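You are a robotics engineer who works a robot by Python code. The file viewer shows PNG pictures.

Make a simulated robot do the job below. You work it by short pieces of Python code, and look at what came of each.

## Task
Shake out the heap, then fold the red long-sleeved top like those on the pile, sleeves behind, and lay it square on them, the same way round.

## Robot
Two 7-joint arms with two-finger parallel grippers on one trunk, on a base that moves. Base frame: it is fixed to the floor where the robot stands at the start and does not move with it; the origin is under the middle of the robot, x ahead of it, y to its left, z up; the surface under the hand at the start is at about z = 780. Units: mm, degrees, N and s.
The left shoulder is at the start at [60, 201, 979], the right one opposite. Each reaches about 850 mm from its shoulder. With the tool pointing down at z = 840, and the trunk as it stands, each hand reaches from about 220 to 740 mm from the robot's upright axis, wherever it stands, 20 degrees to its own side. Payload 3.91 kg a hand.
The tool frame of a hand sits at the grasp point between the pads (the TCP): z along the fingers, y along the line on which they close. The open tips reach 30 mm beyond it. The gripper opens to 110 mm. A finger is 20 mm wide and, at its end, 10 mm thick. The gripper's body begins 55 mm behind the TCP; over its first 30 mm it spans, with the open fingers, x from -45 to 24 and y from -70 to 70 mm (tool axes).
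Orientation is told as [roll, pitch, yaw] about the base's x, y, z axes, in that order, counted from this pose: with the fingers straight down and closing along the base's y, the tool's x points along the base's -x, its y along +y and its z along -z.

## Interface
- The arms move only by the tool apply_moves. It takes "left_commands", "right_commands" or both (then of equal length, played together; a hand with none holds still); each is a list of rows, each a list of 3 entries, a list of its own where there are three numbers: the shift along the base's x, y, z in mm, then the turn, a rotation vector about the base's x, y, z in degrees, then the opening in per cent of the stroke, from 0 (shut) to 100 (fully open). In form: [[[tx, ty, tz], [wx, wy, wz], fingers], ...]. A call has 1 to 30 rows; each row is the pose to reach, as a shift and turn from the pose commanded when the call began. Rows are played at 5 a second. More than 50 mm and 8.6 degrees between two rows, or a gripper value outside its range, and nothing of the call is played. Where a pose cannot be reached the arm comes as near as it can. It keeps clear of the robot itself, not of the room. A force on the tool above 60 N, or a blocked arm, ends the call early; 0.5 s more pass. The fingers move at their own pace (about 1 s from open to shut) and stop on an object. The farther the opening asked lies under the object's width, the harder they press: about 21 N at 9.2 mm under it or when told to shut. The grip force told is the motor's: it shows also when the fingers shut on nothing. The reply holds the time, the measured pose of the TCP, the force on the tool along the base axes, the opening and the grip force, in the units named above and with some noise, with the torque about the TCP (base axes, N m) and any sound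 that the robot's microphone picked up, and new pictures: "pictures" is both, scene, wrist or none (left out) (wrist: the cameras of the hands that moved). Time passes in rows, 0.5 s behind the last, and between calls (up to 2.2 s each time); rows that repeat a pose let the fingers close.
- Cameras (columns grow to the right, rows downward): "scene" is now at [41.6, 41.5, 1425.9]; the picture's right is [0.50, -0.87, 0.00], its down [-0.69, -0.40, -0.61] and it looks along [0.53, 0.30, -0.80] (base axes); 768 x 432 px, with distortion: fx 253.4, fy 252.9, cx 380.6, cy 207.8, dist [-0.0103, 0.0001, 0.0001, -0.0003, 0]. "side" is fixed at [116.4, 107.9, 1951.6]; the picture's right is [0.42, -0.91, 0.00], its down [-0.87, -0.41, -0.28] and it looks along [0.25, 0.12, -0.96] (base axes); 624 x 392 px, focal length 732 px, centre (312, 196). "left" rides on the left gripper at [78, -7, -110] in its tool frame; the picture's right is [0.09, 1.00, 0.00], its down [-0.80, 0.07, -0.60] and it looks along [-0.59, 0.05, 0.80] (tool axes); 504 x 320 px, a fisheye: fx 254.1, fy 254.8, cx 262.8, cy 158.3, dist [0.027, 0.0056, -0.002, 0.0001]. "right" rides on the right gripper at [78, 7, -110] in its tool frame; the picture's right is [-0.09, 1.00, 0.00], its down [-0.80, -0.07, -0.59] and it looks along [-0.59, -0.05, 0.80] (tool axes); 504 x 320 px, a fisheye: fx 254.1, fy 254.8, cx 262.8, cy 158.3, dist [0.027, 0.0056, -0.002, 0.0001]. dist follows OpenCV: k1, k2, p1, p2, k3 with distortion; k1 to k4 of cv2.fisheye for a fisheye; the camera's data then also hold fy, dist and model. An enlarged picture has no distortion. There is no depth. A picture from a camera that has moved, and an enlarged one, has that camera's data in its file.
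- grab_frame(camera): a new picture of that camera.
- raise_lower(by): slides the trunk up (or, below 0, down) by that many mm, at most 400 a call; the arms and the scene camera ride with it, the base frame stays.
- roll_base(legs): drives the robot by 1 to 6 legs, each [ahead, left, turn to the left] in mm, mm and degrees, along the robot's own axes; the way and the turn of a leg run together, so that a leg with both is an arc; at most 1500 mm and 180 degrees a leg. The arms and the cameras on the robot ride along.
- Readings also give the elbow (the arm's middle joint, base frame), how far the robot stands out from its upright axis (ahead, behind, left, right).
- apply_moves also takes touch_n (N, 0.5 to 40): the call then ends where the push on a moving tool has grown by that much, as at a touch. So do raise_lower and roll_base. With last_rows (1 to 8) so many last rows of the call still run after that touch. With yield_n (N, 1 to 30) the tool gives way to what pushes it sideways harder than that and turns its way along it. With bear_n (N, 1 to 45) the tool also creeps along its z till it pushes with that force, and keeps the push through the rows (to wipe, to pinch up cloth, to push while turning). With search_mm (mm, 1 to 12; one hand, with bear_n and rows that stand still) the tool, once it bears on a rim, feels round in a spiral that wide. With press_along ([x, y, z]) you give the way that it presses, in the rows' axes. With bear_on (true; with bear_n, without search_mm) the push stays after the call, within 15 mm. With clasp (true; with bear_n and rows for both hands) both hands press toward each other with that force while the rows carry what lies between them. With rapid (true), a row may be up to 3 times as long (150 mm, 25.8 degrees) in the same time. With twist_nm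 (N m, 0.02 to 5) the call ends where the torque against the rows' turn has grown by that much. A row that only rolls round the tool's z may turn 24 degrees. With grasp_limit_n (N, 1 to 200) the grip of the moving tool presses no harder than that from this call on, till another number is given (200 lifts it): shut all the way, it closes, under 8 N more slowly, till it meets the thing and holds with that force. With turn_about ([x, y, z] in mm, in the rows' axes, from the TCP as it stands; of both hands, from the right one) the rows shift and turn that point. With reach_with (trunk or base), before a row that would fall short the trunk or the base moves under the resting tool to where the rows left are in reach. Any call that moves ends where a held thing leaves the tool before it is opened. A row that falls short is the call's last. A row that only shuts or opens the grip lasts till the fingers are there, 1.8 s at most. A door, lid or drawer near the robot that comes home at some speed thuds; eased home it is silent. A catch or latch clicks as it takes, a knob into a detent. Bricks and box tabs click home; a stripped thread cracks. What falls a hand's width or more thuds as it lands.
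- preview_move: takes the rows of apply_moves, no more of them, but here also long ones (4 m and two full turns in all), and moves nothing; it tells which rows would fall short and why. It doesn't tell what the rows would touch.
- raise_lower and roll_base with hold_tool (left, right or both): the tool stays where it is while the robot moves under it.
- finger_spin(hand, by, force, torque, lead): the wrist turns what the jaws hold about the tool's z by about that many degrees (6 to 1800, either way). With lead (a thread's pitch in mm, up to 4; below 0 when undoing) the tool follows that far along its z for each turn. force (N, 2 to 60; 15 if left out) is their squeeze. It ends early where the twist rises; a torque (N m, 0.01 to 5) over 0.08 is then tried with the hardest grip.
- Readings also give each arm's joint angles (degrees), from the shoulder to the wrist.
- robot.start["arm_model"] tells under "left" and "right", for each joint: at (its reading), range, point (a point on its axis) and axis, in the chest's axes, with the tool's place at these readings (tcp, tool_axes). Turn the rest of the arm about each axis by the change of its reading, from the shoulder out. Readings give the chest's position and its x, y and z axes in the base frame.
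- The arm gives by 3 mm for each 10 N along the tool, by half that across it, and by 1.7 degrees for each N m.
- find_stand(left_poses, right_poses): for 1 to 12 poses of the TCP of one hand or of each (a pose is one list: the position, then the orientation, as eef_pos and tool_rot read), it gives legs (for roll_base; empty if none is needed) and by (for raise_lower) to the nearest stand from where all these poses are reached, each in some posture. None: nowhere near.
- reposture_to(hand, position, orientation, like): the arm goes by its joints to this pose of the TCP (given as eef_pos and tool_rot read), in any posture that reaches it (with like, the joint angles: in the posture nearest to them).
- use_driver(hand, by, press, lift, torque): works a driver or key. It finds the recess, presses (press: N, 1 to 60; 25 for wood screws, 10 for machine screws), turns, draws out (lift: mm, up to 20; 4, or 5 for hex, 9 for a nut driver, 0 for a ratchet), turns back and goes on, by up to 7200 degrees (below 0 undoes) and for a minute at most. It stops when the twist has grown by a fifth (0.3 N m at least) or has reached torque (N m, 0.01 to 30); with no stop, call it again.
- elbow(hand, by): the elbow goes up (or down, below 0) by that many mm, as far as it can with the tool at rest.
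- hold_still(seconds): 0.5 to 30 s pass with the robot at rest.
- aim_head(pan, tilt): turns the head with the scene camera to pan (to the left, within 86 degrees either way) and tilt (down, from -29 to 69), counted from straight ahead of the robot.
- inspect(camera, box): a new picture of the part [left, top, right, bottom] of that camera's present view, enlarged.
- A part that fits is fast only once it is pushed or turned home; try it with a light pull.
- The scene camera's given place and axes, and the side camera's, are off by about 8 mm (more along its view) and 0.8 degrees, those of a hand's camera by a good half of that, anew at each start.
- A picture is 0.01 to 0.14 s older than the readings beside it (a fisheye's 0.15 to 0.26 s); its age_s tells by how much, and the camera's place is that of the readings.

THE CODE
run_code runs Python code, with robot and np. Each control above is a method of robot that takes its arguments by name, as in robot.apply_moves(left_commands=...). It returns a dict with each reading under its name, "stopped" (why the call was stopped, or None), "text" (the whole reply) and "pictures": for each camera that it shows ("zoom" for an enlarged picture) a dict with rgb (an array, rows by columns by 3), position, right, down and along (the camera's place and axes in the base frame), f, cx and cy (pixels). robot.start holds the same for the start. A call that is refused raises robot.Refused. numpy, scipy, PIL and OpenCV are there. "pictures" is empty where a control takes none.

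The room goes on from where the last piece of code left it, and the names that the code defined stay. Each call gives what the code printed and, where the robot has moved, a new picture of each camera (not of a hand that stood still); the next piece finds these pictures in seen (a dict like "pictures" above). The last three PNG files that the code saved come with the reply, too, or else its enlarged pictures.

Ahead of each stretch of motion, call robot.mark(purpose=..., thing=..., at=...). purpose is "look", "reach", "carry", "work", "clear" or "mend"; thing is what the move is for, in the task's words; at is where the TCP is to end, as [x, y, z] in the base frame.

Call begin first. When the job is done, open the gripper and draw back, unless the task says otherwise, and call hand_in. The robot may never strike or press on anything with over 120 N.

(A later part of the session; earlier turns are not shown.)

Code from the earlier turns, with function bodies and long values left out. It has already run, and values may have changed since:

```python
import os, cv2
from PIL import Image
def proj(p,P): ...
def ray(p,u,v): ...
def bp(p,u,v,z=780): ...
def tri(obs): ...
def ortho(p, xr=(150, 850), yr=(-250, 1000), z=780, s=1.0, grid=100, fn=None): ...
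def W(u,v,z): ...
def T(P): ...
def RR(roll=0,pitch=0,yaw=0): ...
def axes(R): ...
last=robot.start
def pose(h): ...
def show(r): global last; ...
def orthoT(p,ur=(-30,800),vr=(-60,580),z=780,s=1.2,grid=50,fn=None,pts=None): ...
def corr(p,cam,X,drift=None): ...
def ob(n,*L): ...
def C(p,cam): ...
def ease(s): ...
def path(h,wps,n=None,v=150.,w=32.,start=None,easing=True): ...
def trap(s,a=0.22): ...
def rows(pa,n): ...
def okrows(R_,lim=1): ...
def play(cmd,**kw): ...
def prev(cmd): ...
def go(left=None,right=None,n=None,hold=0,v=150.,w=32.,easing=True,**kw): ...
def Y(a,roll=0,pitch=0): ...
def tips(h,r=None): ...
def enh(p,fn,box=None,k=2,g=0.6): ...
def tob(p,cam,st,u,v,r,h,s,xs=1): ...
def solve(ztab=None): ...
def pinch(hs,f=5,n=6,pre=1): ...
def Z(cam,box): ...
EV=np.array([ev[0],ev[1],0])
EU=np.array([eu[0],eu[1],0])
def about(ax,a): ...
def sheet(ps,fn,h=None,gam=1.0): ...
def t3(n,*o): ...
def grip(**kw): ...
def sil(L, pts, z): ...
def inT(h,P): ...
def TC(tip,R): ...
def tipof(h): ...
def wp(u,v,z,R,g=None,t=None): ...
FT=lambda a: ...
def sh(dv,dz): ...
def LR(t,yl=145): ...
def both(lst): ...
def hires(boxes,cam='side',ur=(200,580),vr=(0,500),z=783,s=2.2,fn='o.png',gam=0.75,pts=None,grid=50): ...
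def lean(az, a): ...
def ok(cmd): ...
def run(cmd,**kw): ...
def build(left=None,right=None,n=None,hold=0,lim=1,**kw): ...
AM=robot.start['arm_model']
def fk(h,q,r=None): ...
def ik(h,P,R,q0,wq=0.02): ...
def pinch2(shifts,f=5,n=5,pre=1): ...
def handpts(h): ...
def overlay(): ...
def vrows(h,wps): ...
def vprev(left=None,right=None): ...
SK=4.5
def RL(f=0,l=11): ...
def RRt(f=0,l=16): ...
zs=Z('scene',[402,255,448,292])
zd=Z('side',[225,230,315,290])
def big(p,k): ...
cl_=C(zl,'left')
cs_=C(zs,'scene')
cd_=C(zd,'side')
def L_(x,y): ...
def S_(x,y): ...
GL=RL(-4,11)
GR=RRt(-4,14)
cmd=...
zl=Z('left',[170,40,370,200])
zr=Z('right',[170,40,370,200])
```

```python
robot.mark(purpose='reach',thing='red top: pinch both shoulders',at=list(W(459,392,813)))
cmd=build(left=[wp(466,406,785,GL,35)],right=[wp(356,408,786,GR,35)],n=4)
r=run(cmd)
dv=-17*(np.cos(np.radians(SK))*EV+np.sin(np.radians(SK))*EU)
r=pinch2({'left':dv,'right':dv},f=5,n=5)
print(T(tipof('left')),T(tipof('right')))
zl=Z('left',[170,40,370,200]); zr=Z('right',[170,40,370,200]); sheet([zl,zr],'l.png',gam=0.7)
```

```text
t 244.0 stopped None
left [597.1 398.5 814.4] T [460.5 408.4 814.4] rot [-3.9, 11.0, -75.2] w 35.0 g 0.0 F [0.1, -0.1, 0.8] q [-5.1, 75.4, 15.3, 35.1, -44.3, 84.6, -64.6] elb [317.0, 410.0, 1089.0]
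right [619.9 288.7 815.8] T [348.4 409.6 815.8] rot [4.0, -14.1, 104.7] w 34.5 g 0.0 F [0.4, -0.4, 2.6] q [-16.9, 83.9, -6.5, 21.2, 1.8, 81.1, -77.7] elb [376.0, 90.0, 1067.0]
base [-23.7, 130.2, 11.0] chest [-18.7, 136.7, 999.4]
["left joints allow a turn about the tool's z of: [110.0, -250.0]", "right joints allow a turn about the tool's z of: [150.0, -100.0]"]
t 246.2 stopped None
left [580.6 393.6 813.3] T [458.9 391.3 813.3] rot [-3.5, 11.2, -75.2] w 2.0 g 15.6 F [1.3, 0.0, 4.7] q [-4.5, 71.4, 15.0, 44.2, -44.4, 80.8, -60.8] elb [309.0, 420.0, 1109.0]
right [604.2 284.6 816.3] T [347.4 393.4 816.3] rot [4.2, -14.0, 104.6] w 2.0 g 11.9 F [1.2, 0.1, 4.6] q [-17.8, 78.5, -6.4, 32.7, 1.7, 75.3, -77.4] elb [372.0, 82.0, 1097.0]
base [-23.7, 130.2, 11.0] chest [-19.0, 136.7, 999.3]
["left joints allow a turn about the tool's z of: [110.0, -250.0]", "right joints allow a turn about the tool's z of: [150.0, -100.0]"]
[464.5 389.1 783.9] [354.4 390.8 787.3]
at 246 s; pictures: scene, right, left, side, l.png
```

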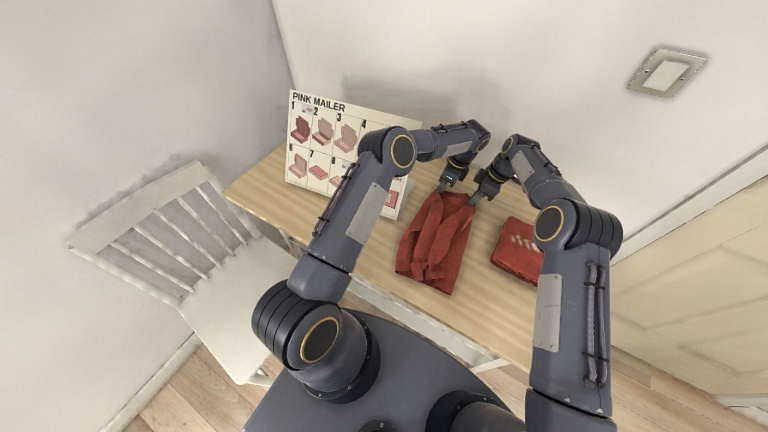

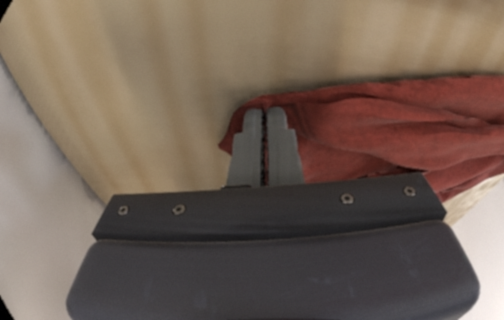

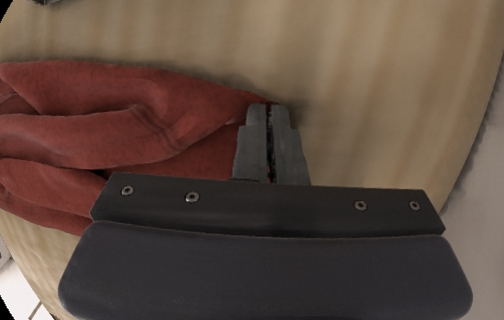

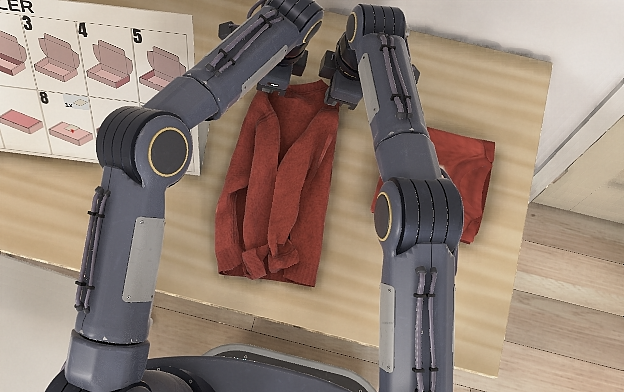

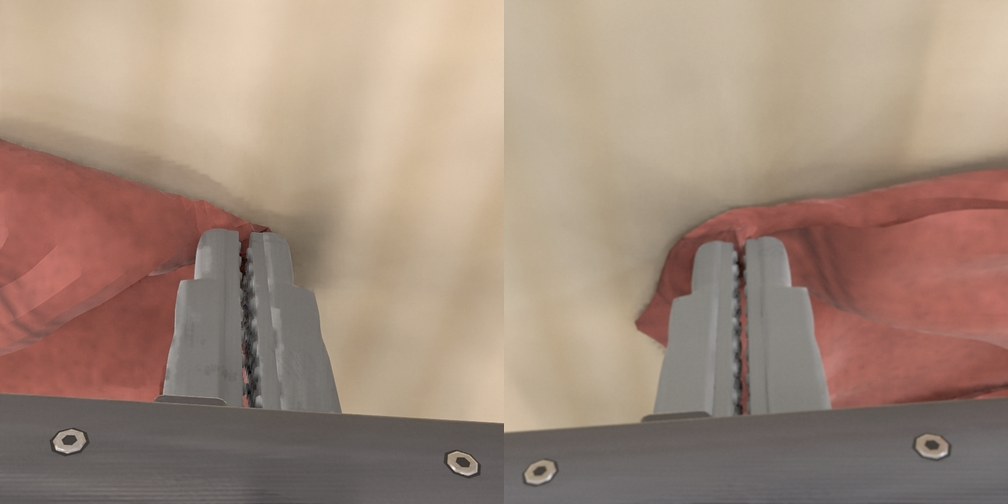

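```python
robot.mark(purpose='work',thing='red top: fold the collar half onto the hem',at=list(W(457,372,870)))
cmd=build(left=[wp(463.5,384,810,RL(-2,11),0),wp(462.5,368,842,RL(0,11),0)],right=[wp(353.5,386,812,RRt(-2,14),0),wp(352.5,371,843,RRt(0,14),0)],v=110)
r=run(cmd)
print(T(tipof('left')),T(tipof('right')))
zl=Z('left',[120,20,400,220]); zr=Z('right',[130,20,410,220]); sheet([zl,zr],'l.png',gam=0.7)
sheet([Z('scene',[410,160,510,240]),Z('side',[225,55,375,165])],'s.png',gam=0.7)
```

```text
t 248.1 stopped None
left [558.1 387.7 869.6] T [457.4 368.  869.6] rot [-0.6, 10.7, -74.3] w 2.0 g 16.0 F [0.4, -0.2, 0.5] q [-5.6, 60.7, 15.4, 56.0, -43.6, 79.0, -56.4] elb [280.0, 431.0, 1165.0]
right [582.8 278.7 869.9] T [345.7 371.3 869.9] rot [0.1, -13.9, 105.5] w 2.0 g 11.9 F [0.0, -0.2, 0.1] q [-21.2, 66.2, -6.7, 48.6, 0.6, 68.2, -76.1] elb [348.0, 63.0, 1166.0]
base [-23.7, 130.2, 11.0] chest [-18.8, 136.8, 999.3]
["left joints allow a turn about the tool's z of: [120.0, -260.0]", "right joints allow a turn about the tool's z of: [150.0, -110.0]"]
[462.9 367.3 840.1] [352.9 370.7 840.8]
at 248 s; pictures: scene, right, left, side, l.png, s.png
```

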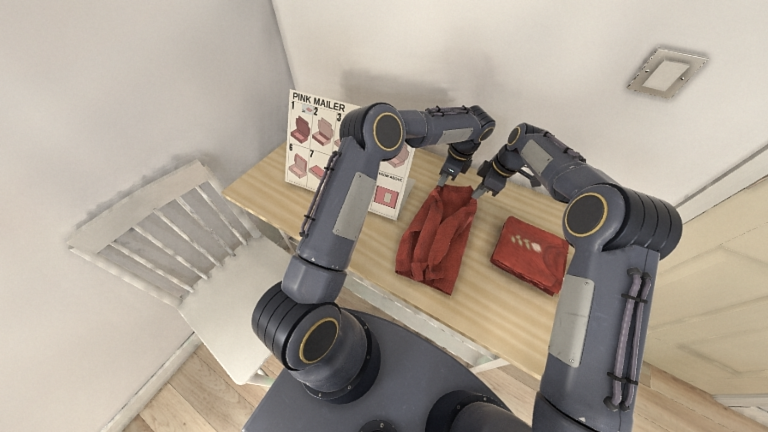

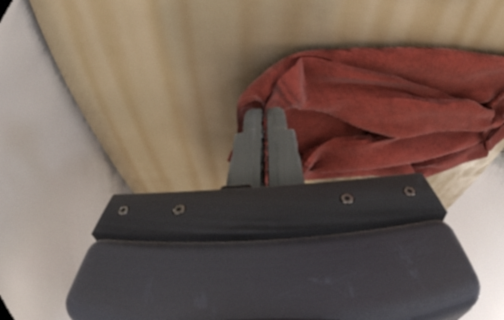

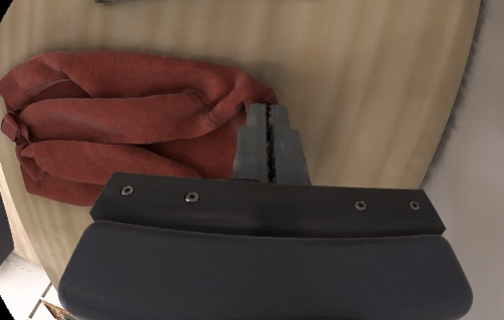

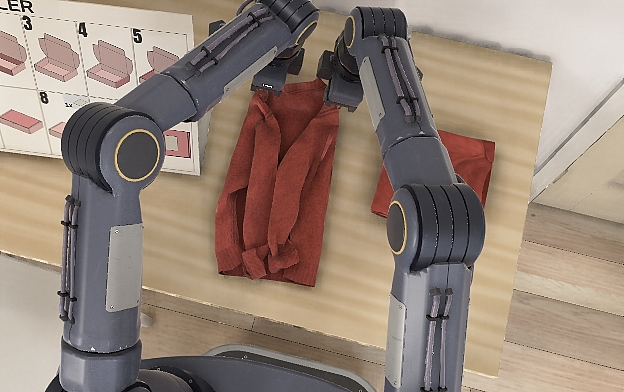

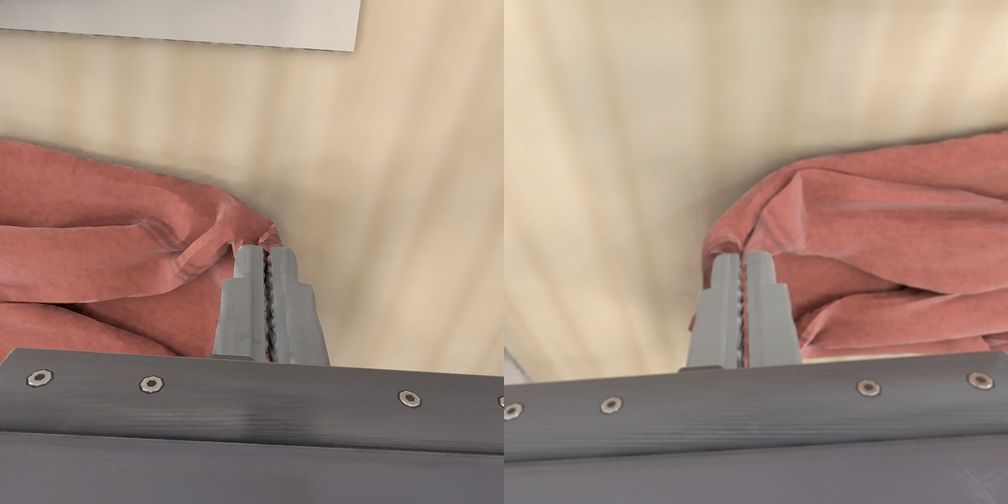

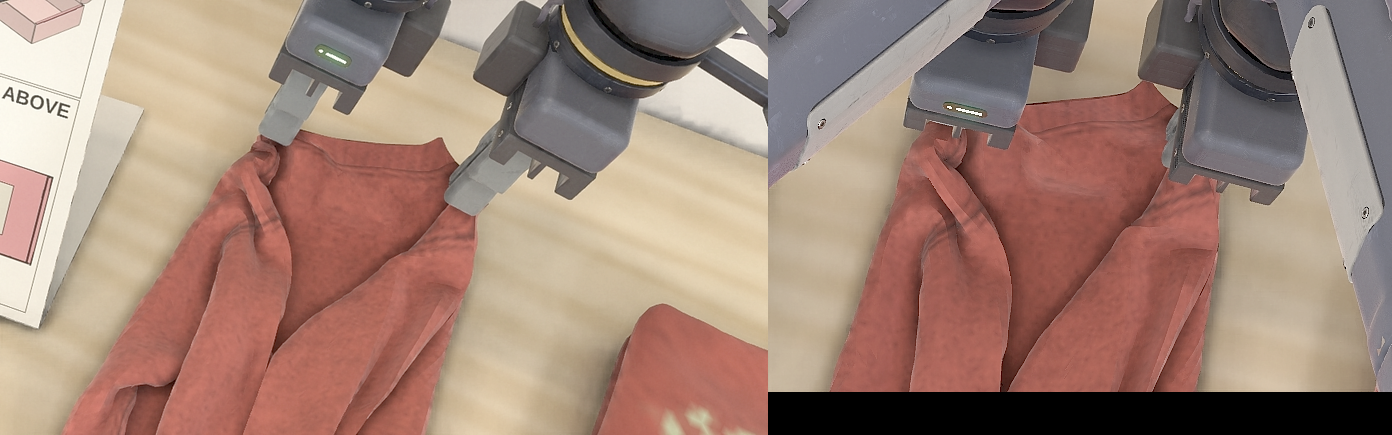

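```python
robot.mark(purpose='work',thing='red top: fold the collar half onto the hem',at=list(W(432,70,843)))
Lw=[];Rw=[]
for vm,z,f in ((335,885,0),(290,915,1),(237,925,4),(185,915,9),(135,885,14),(102,846,18),(89,815,20)):
    s=(390-vm)/305.
    Lw.append(wp(464.5-26*s,vm-1-7.5*s,z,RL(f,11),0)); Rw.append(wp(354.5-25*s,vm+1+7.5*s,z,RRt(f,14),0))
cmd=build(left=Lw,right=Rw,v=130)
r=run(cmd)
print(T(tipof('left')),T(tipof('right')))
zl=Z('left',[100,20,420,220]); zr=Z('right',[100,20,420,220]); sheet([zl,zr],'l.png',gam=0.7)
sheet([Z('scene',[380,205,490,305]),Z('side',[190,160,370,310])],'s.png',gam=0.7)
```

```text
t 252.0 stopped None
left [271.4 305.4 842.8] T [431.8  70.9 842.8] rot [20.5, 10.5, -70.4] w 1.8 g 15.1 F [0.4, -0.6, 0.8] q [-24.4, 31.9, 13.0, 137.0, -75.2, 46.6, 19.0] elb [152.0, 405.0, 1294.0]
right [308.8 200.7 842.3] T [321.9  87.4 842.3] rot [-20.5, -13.1, 110.3] w 2.0 g 12.1 F [0.3, 0.2, 0.2] q [-56.0, 36.0, -24.0, 133.3, -15.6, 0.8, -46.7] elb [173.0, 31.0, 1313.0]
base [-23.7, 130.2, 11.0] chest [-20.4, 136.3, 999.1]
["left joints allow a turn about the tool's z of: [190.0, -270.0]", "right joints allow a turn about the tool's z of: [140.0, -160.0]"]
[438.5  80.5 815.2] [329.9  96.8 814.9]
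at 252 s; pictures: scene, right, left, side, l.png, s.png
```

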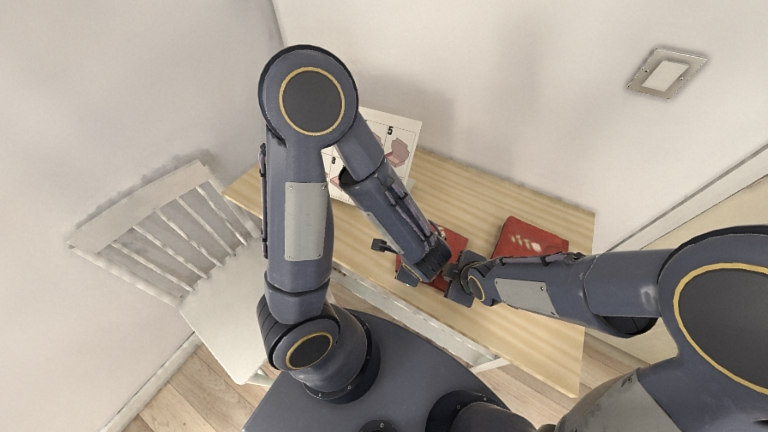

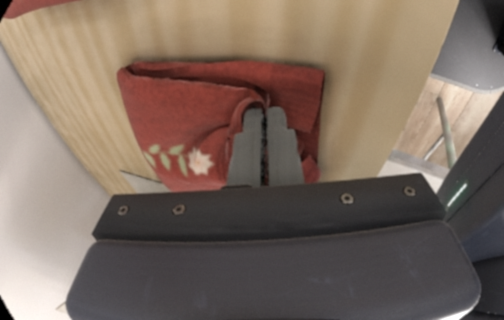

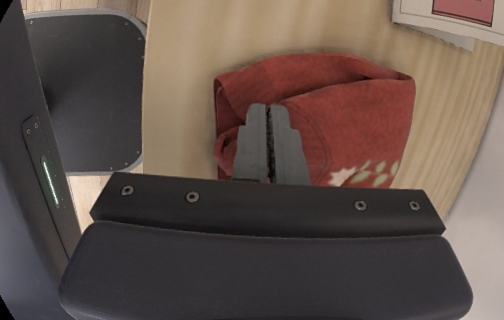

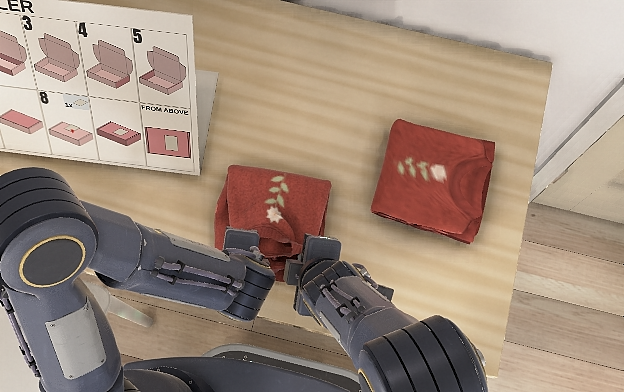

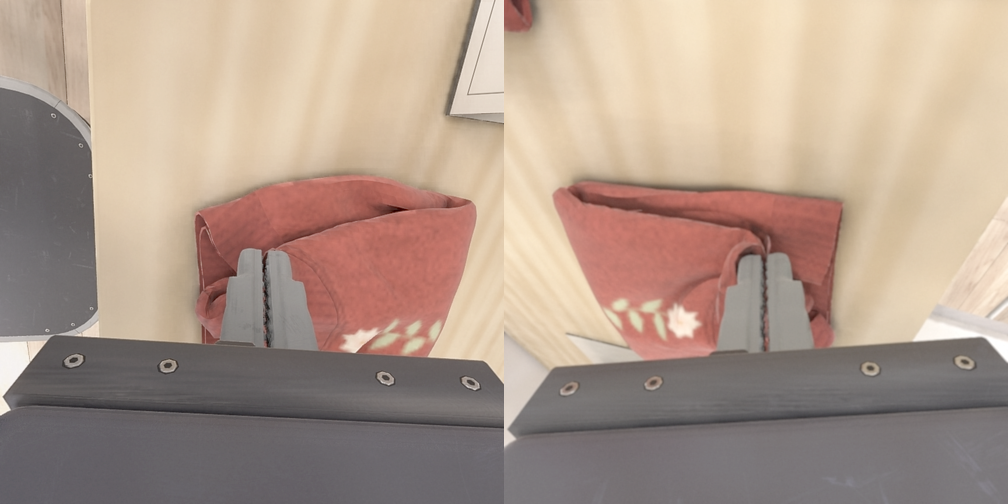

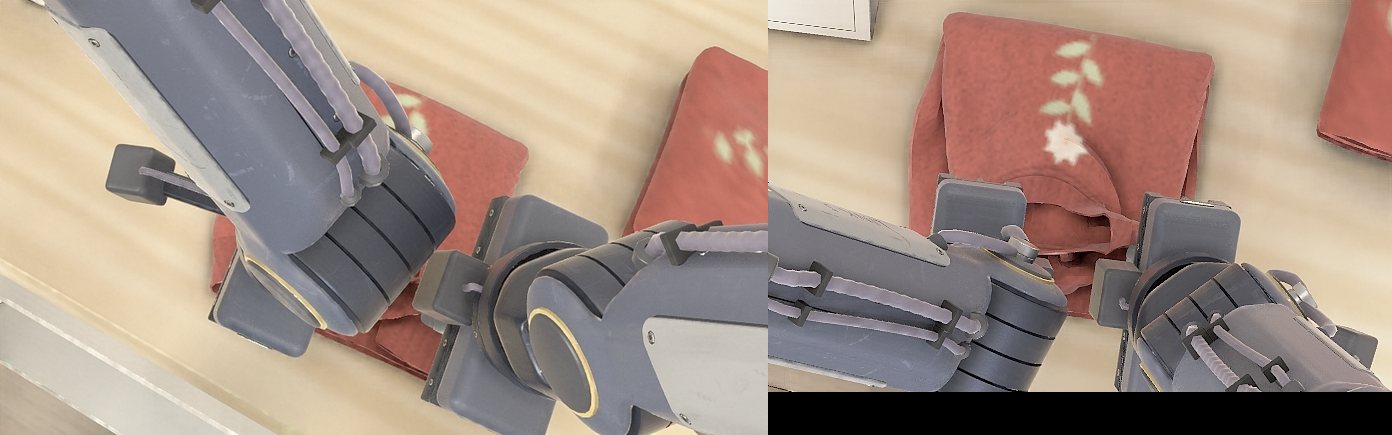

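```python
zd=Z('side',[200,150,360,300])
hires([zd],ur=(270,530),vr=(20,280),z=797,s=3,fn='o.png',grid=20)
zl=Z('left',[190,40,430,200]); zr=Z('right',[100,40,340,200])
i1=hires([zl],cam='left',ur=(270,530),vr=(20,280),z=790,s=2.6,fn='o2.png',grid=20)
i2=hires([zr],cam='right',ur=(270,530),vr=(20,280),z=790,s=2.6,fn='o2.png',grid=20)
Image.fromarray(np.hstack([i1,i2])).save('o2.png')
```

```text
at 252 s; pictures: o.png, o2.png
```

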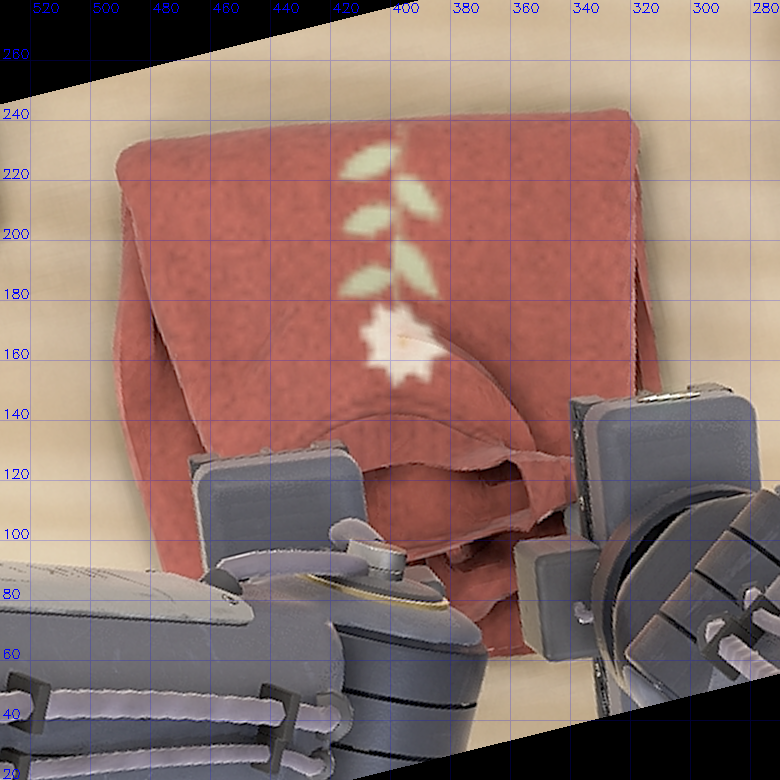

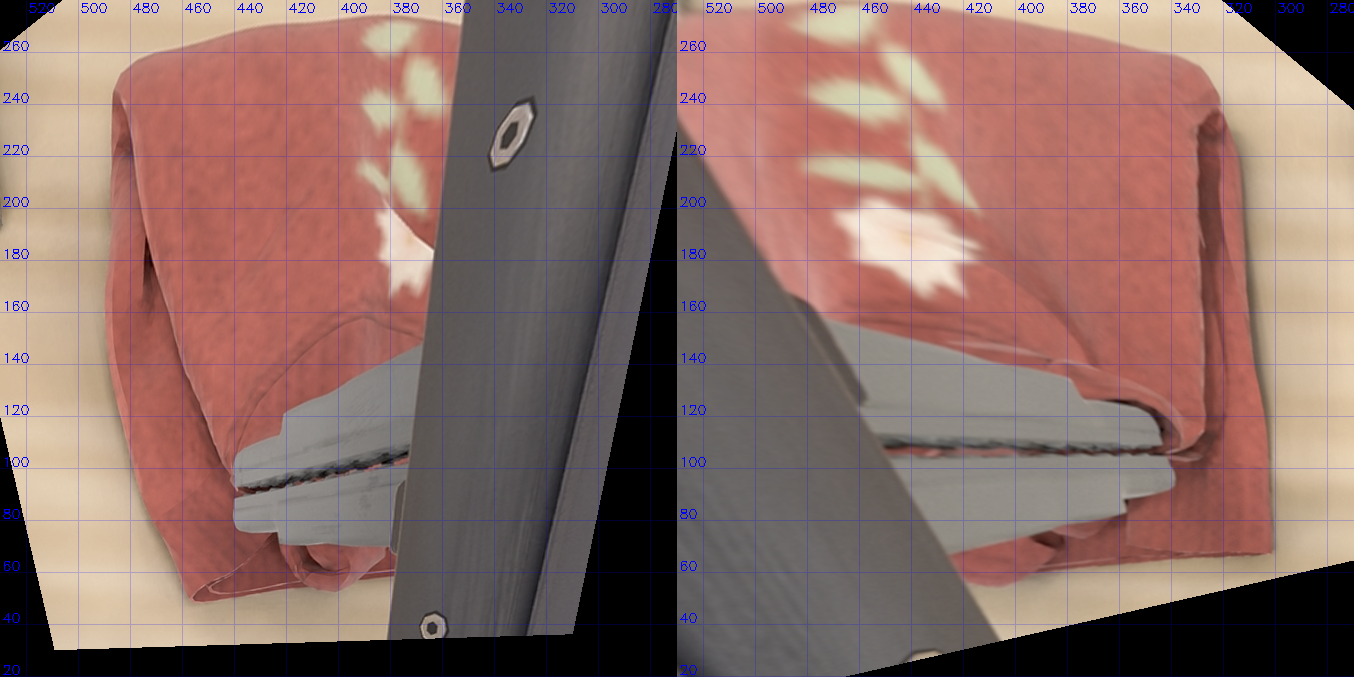

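```python
robot.mark(purpose='work',thing='red top: lay the shoulders on the hem',at=list(W(431,56,832)))
cmd=build(left=[wp(438,65,805,RL(20,11),0)],right=[wp(328.5,81,802,RRt(20,14),0)],v=60)
cmd2=None
r=run(cmd)
robot.mark(purpose='clear',thing='red top: shoulders',at=list(W(432,25,880)))
cmd=build(left=[wp(438,65,806,RL(20,11),20,0.5),wp(437,52,813,RL(17,11),26,0.4),wp(435,28,824,RL(10,11),30,0.5),wp(436,18,850,RL(4,10),34,0.5)],
          right=[wp(328.5,81,803,RRt(20,14),20,0.5),wp(327.5,68,810,RRt(17,14),26,0.4),wp(325,42,820,RRt(10,14),30,0.5),wp(322,30,850,RRt(4,14),34,0.5)],n=10,easing=False)
r=run(cmd)
print(T(tipof('left')),T(tipof('right')))
zl=Z('left',[170,30,470,230]); zr=Z('right',[60,30,360,230]); sheet([zl,zr],'l.png',gam=0.7)
sheet([Z('scene',[380,205,490,305]),Z('side',[190,160,370,310])],'s.png',gam=0.7)
```

```text
t 253.3 stopped None
left [256.9 302.6 832.5] T [431.9  56.1 832.5] rot [20.5, 10.6, -70.4] w 1.8 g 15.4 F [0.5, -0.6, 1.0] q [-26.1, 33.7, 12.6, 139.5, -78.3, 45.9, 25.1] elb [160.0, 396.0, 1292.0]
right [293.9 196.3 829.8] T [320.4  71.9 829.8] rot [-20.5, -13.1, 110.3] w 2.0 g 11.6 F [0.4, 0.2, 0.5] q [-58.5, 38.4, -25.3, 136.1, -14.6, -3.8, -45.6] elb [169.0, 47.0, 1310.0]
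base [-23.7, 130.2, 11.0] chest [-20.5, 136.3, 999.1]
["left joints allow a turn about the tool's z of: [200.0, -150.0]", "right joints allow a turn about the tool's z of: [140.0, -160.0]"]
t 255.9 stopped None
left [218.6 293.9 879.6] T [430.7  16.8 879.6] rot [4.1, 10.0, -74.1] w 32.8 g 0.0 F [0.2, 0.1, 0.8] q [-16.6, 21.8, 23.9, 135.5, -44.0, 52.8, -9.8] elb [102.0, 441.0, 1306.0]
right [252.  181.6 879.2] T [314.1  28.  879.2] rot [-4.3, -14.3, 107.1] w 34.1 g 0.0 F [0.3, -0.2, -0.1] q [-43.1, 23.4, -6.1, 132.7, -8.6, 25.2, -50.5] elb [176.0, -51.0, 1322.0]
base [-23.7, 130.2, 11.0] chest [-20.6, 136.3, 999.1]
["left joints allow a turn about the tool's z of: [190.0, -240.0]", "right joints allow a turn about the tool's z of: [140.0, -160.0]"]
[436.1  18.5 850.1] [321.7  29.5 850.2]
at 256 s; pictures: scene, right, left, side, l.png, s.png
```

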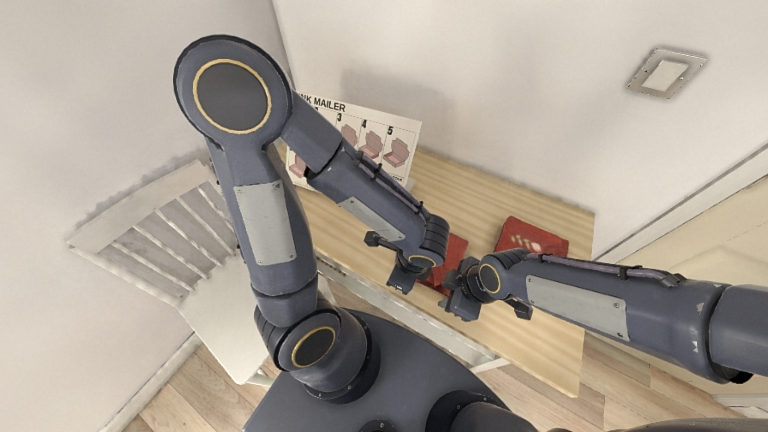

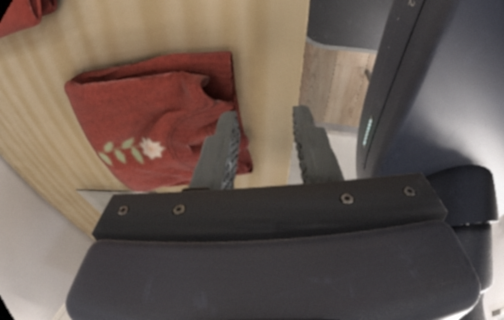

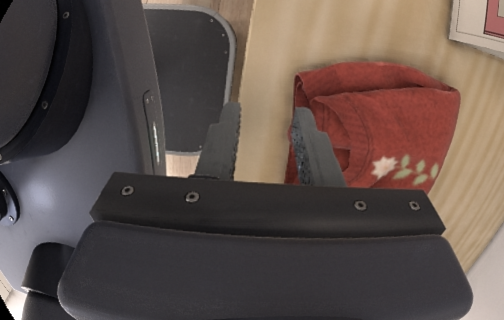

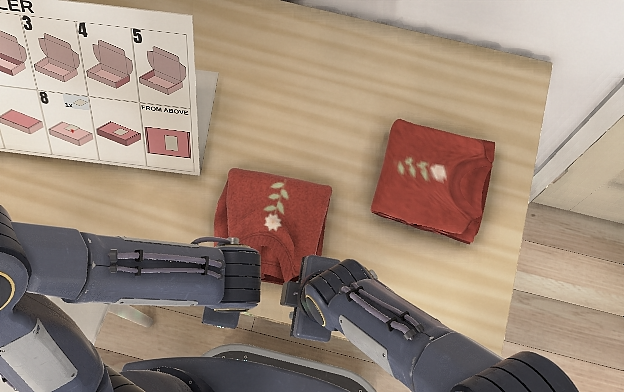

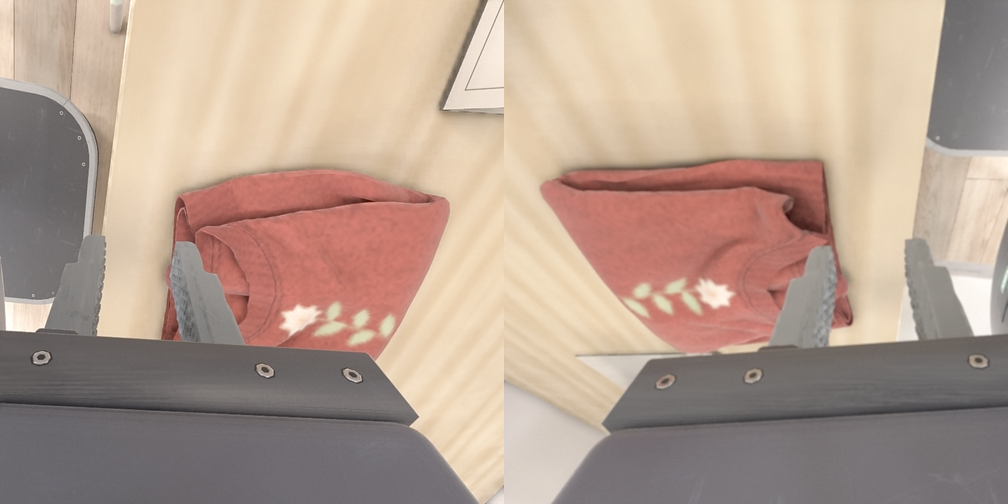

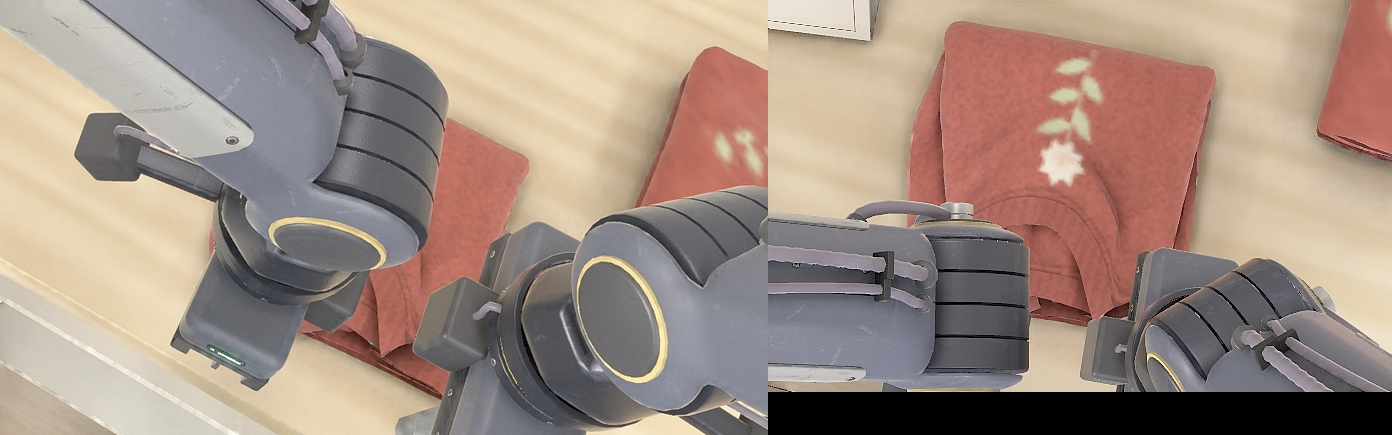

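```python
zd=Z('side',[200,150,360,300])
hires([zd],ur=(270,530),vr=(20,280),z=797,s=3,fn='o.png',grid=20)
zl=Z('left',[270,40,480,200]); zr=Z('right',[50,40,270,200])
sheet([big(zl,1.5),big(zr,1.5)],'l.png',gam=0.7)
print(AM['left']['range'],AM['right']['range'])
```

```text
[[-129.0, 129.0], [-84.0, 118.0], [-147.0, 147.0], [2.0, 152.0], [-164.0, 164.0], [-115.0, 115.0], [-172.0, 172.0]] [[-129.0, 129.0], [-84.0, 118.0], [-147.0, 147.0], [2.0, 152.0], [-164.0, 164.0], [-115.0, 115.0], [-172.0, 172.0]]
at 256 s; pictures: o.png, l.png
```

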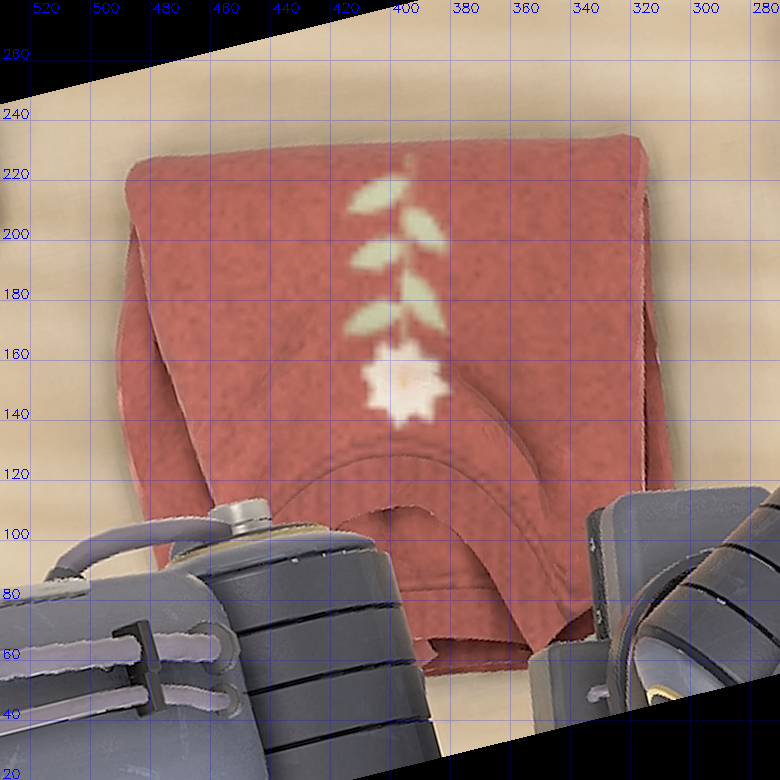

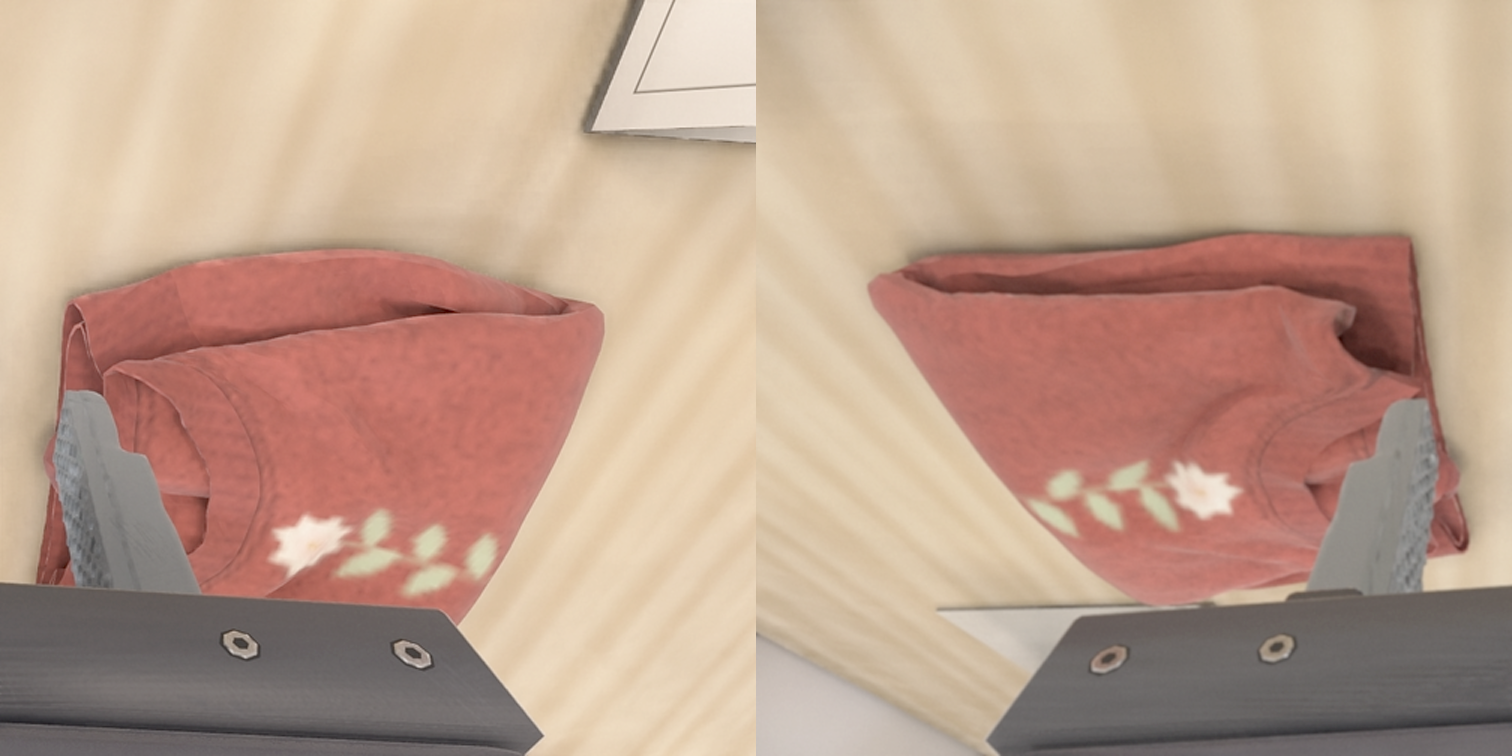

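```python
print(last['text'])
for cam in ('left','right'):
    pass
sheet([Z('right',[290,0,504,200]),Z('left',[0,0,260,200])],'l.png',gam=0.7)
sheet([Z('scene',[384,250,768,432]),],'s.png',gam=0.7)
```

```text
clock: 255.9
left_eef_pos: [218.6, 293.9, 879.6]
left_tool_rot: [4.1, 10.0, -74.1]
left_wrist_force: [0.2, 0.1, 0.8]
left_wrist_torque: [-0.03, 0.04, 0.0]
left_width: 32.8
left_grasp_force: 0.0
left_joint angles: [-16.6, 21.8, 23.9, 135.5, -44.0, 52.8, -9.8]
left_elbow: [102.0, 441.0, 1306.0]
right_eef_pos: [252.0, 181.6, 879.2]
right_tool_rot: [-4.3, -14.3, 107.1]
right_wrist_force: [0.3, -0.2, -0.1]
right_wrist_torque: [0.04, 0.04, 0.0]
right_width: 34.1
right_grasp_force: 0.0
right_joint angles: [-43.1, 23.4, -6.1, 132.7, -8.6, 25.2, -50.5]
right_elbow: [176.0, -51.0, 1322.0]
left joints allow a turn about the tool's z of: [190.0, -240.0]
right joints allow a turn about the tool's z of: [140.0, -160.0]
trunk travel left (down, up): [-444.0, 146.0]
robot x, y, heading: [-23.7, 130.2, 11.0]
stands out: [330.0, 290.0, 360.0, 300.0]
chest position: [-20.6, 136.3, 999.1]
chest axes: [[0.981, 0.1938, -0.0012], [-0.1938, 0.981, -0.0002], [0.0012, 0.0004, 1.0]]
head pan, tilt: [29.8, 52.6]
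at 256 s; pictures: l.png, s.png
```

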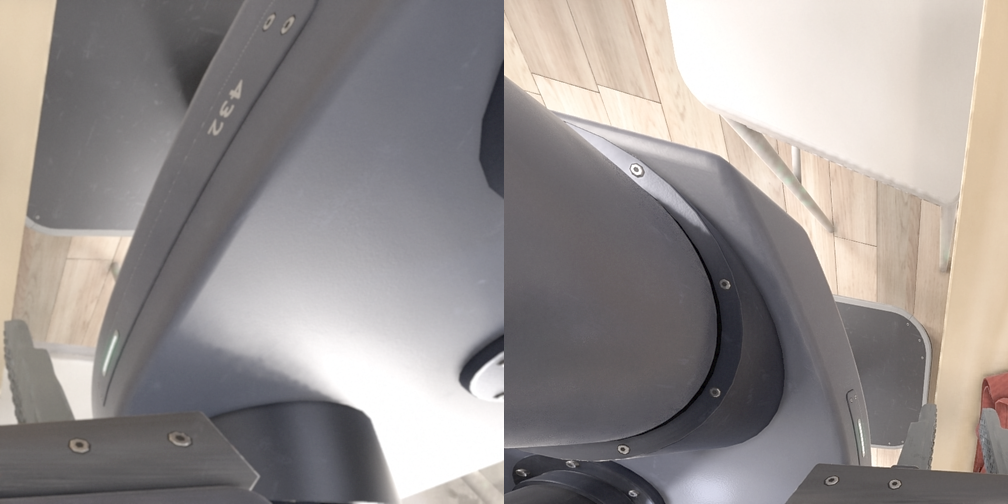

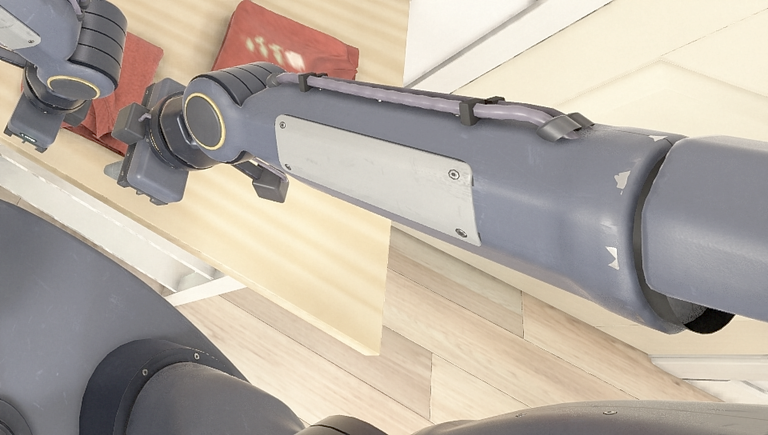

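```python
zl=Z('left',[270,40,480,200]); zr=Z('right',[50,40,270,200])
i1=hires([zl],cam='left',ur=(390,510),vr=(30,250),z=788,s=3.4,fn='o2.png',grid=20)
i2=hires([zr],cam='right',ur=(280,400),vr=(30,250),z=786,s=3.4,fn='o2.png',grid=20)
i3=hires([zr],cam='right',ur=(280,400),vr=(30,250),z=800,s=3.4,fn='o2.png',grid=20)
Image.fromarray(np.hstack([i1,i2,i3])).save('o2.png')
zz=Z('left',[0,0,260,200]); c_=C(zz,'left')
print('chair feet',T(bp(c_,833-504,232,0)),T(bp(c_,945-504,268,0)),'seat corner',T(bp(c_,690-504,100,450)),T(bp(c_,950-504,207,450)))
zz=Z('scene',[384,250,768,432]); c_=C(zz,'scene')
print('door',T(bp(c_,392,228,0)),T(bp(c_,660,358,0)),'leg',T(bp(c_,170,300,0)),'table corner',T(bp(c_,382,325,780)),T(bp(c_,378,355,750)))
```

```text
chair feet [ 760.3 -384.2    0. ] [732.3   2.3   0. ] seat corner [ 748.3 -404.8  450. ] [709.1  -3.4 450. ]
door [-441.8  566.1    0. ] [-1008.8   572.6     0. ] leg [ 25.3 108.7   0. ] table corner [ -4.3  31.3 780. ] [-19.3   9.4 750. ]
at 256 s; pictures: o2.png
```

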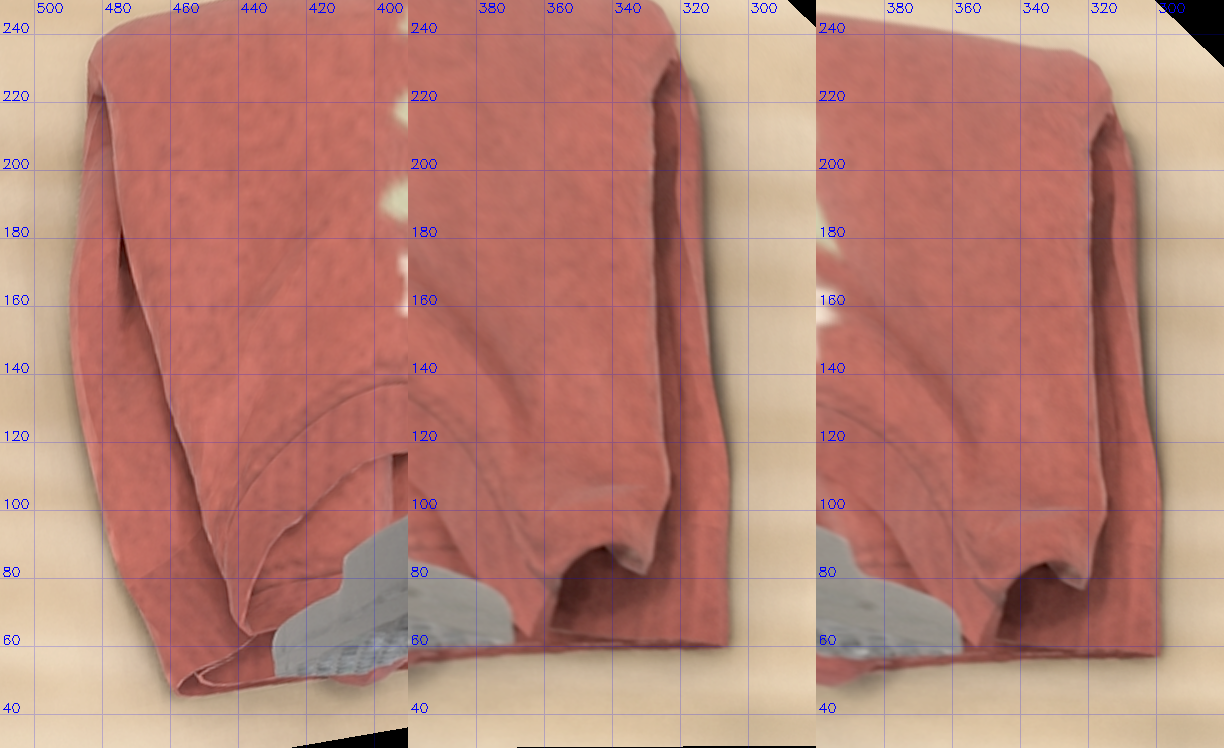

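```python
robot.mark(purpose='reach',thing='folded red top: side margins',at=list(W(475,124,816)))
cmd=build(left=[wp(462,75,846,RL(2,6),20),wp(475,118,815,RL(0,1),13),wp(475,124,790,Y(-88),13)],
          right=[wp(310,72,846,RRt(2,7),20),wp(305,112,815,RRt(0,1),13),wp(307.5,118,788,Y(92),13)],v=120)
r=run(cmd)
print(T(tipof('left')),T(tipof('right')))
zl=Z('left',[150,30,400,200]); zr=Z('right',[130,30,380,200]); sheet([zl,zr],'l.png',gam=0.7)
sheet([Z('scene',[380,205,490,305]),Z('side',[190,160,370,310])],'s.png',gam=0.7)
```

```text
t 258.4 stopped None
left [314.8 357.9 819.8] T [475.  123.6 819.8] rot [-0.3, -0.2, -76.7] w 9.2 g 0.7 F [0.0, -0.1, 0.6] q [3.5, 32.8, 16.2, 121.8, -46.6, 40.7, -37.6] elb [156.0, 486.0, 1262.0]
right [341.3 193.2 817.7] T [308.3 117.9 817.7] rot [-0.2, 0.5, 102.9] w 9.9 g 0.1 F [0.2, -0.7, 0.5] q [-42.6, 44.6, -14.1, 113.0, -13.6, 34.7, -48.3] elb [234.0, 51.0, 1281.0]
base [-23.7, 130.2, 11.0] chest [-20.1, 136.8, 999.2]
["left joints allow a turn about the tool's z of: [150.0, -300.0]", "right joints allow a turn about the tool's z of: [280.0, -160.0]"]
[474.9 123.4 789.8] [308.  118.  787.7]
at 259 s; pictures: scene, right, left, side, l.png, s.png
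```

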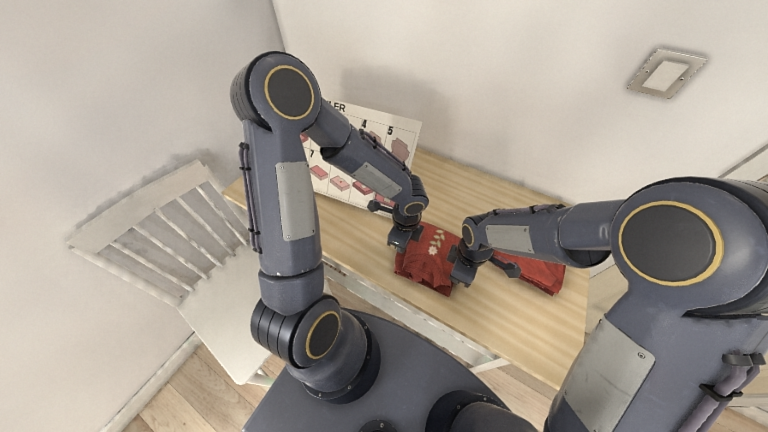

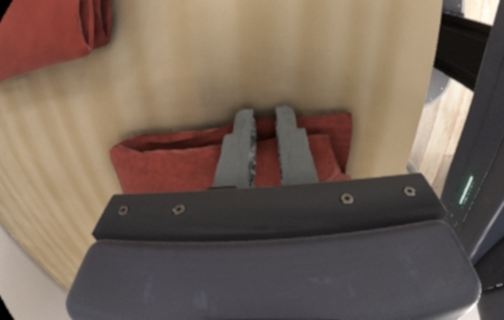

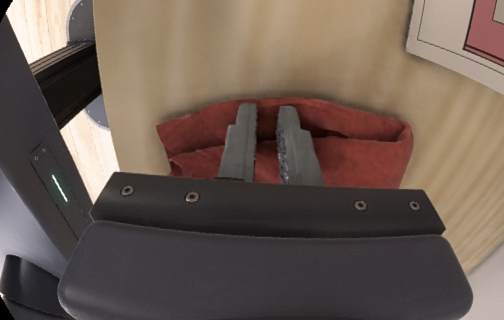

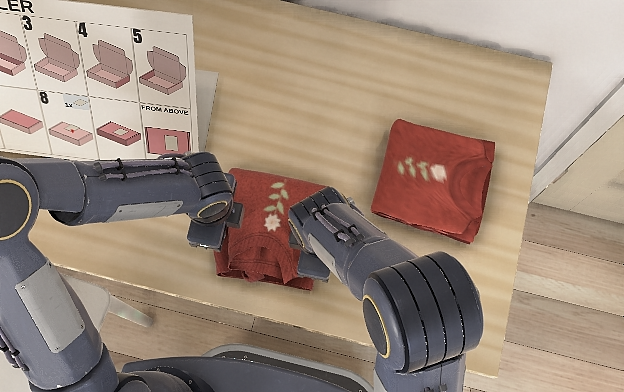

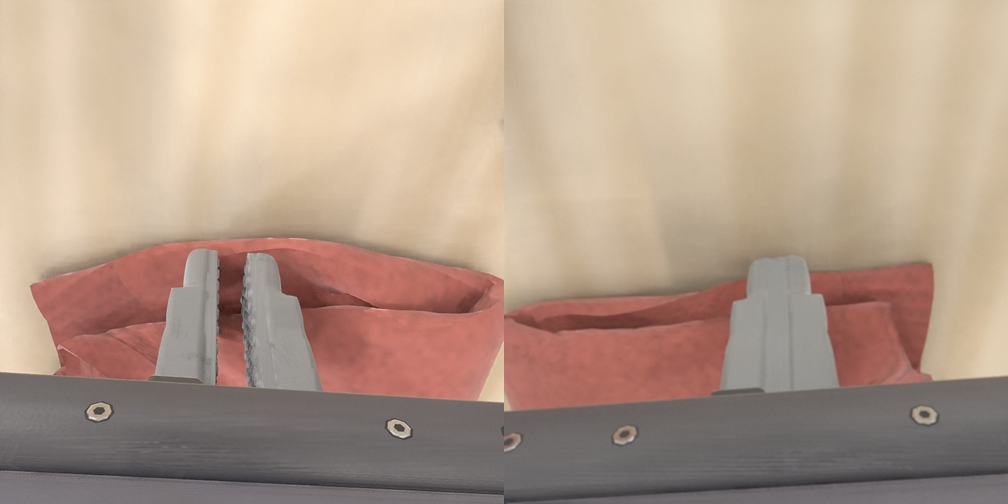

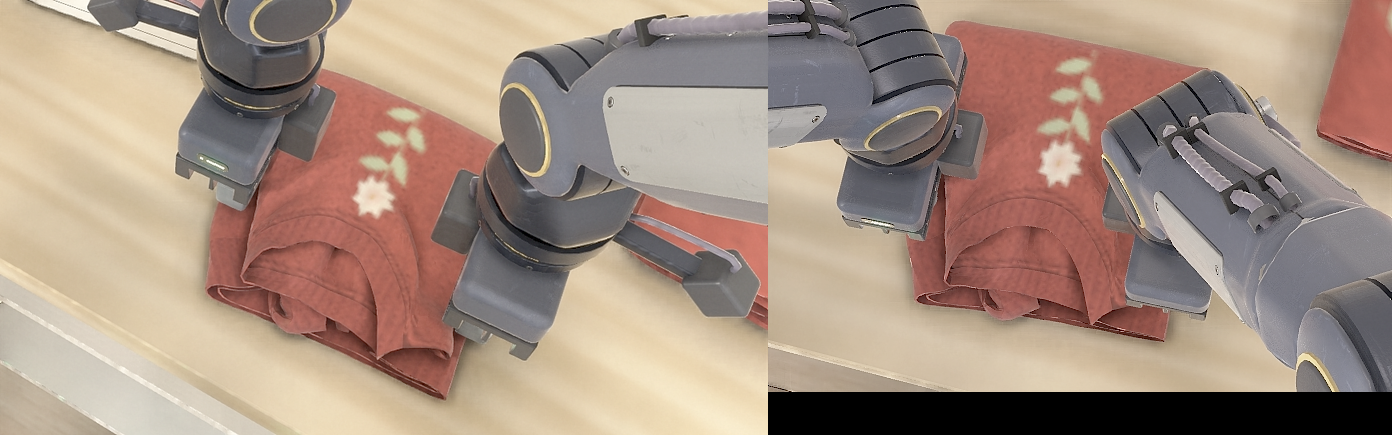

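```python
robot.mark(purpose='work',thing='folded red top: slide its neck end over the table edge',at=list(W(475,32,813)))
def slide(dl,dr,n,pre,f=3.5,g=0):
    cmd={}
    for h,d in (('left',dl),('right',dr)):
        s=np.concatenate([np.zeros(pre),np.clip(trap(np.arange(1,n+1)/n),0,1)])
        cmd[h+'_commands']=[[[round(float(x),2) for x in d*k],[0,0,0],g] for k in s]
    assert ok(cmd)
    return play(cmd,bear_n=f)
r=slide(-35*EV,-35*EV,4,3)
print(T(tipof('left')),T(tipof('right')))
zl=Z('left',[130,30,430,200]); zr=Z('right',[90,30,390,200]); sheet([zl,zr],'l.png',gam=0.7)
sheet([Z('scene',[380,215,490,315]),Z('side',[190,175,370,325])],'s.png',gam=0.7)
```

```text
t 263.1 stopped None
left [280.4 351.  814.6] T [474.8  88.5 814.6] rot [-0.3, -0.3, -76.7] w 0.0 g 16.6 F [1.0, 0.2, 2.5] q [1.8, 30.6, 14.6, 128.7, -49.2, 36.6, -32.7] elb [147.0, 481.0, 1271.0]
right [307.5 186.7 815. ] T [308.4  83.4 815. ] rot [0.0, 0.0, 102.9] w 0.0 g 16.5 F [1.3, -0.2, 2.6] q [-45.6, 43.0, -14.0, 119.0, -13.6, 31.0, -45.0] elb [221.0, 50.0, 1288.0]
base [-23.7, 130.2, 11.0] chest [-20.4, 136.6, 999.2]
["left joints allow a turn about the tool's z of: [160.0, -300.0]", "right joints allow a turn about the tool's z of: [290.0, -170.0]"]
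[474.7  88.3 784.6] [308.4  83.4 785. ]
at 263 s; pictures: scene, right, left, side, l.png, s.png
```

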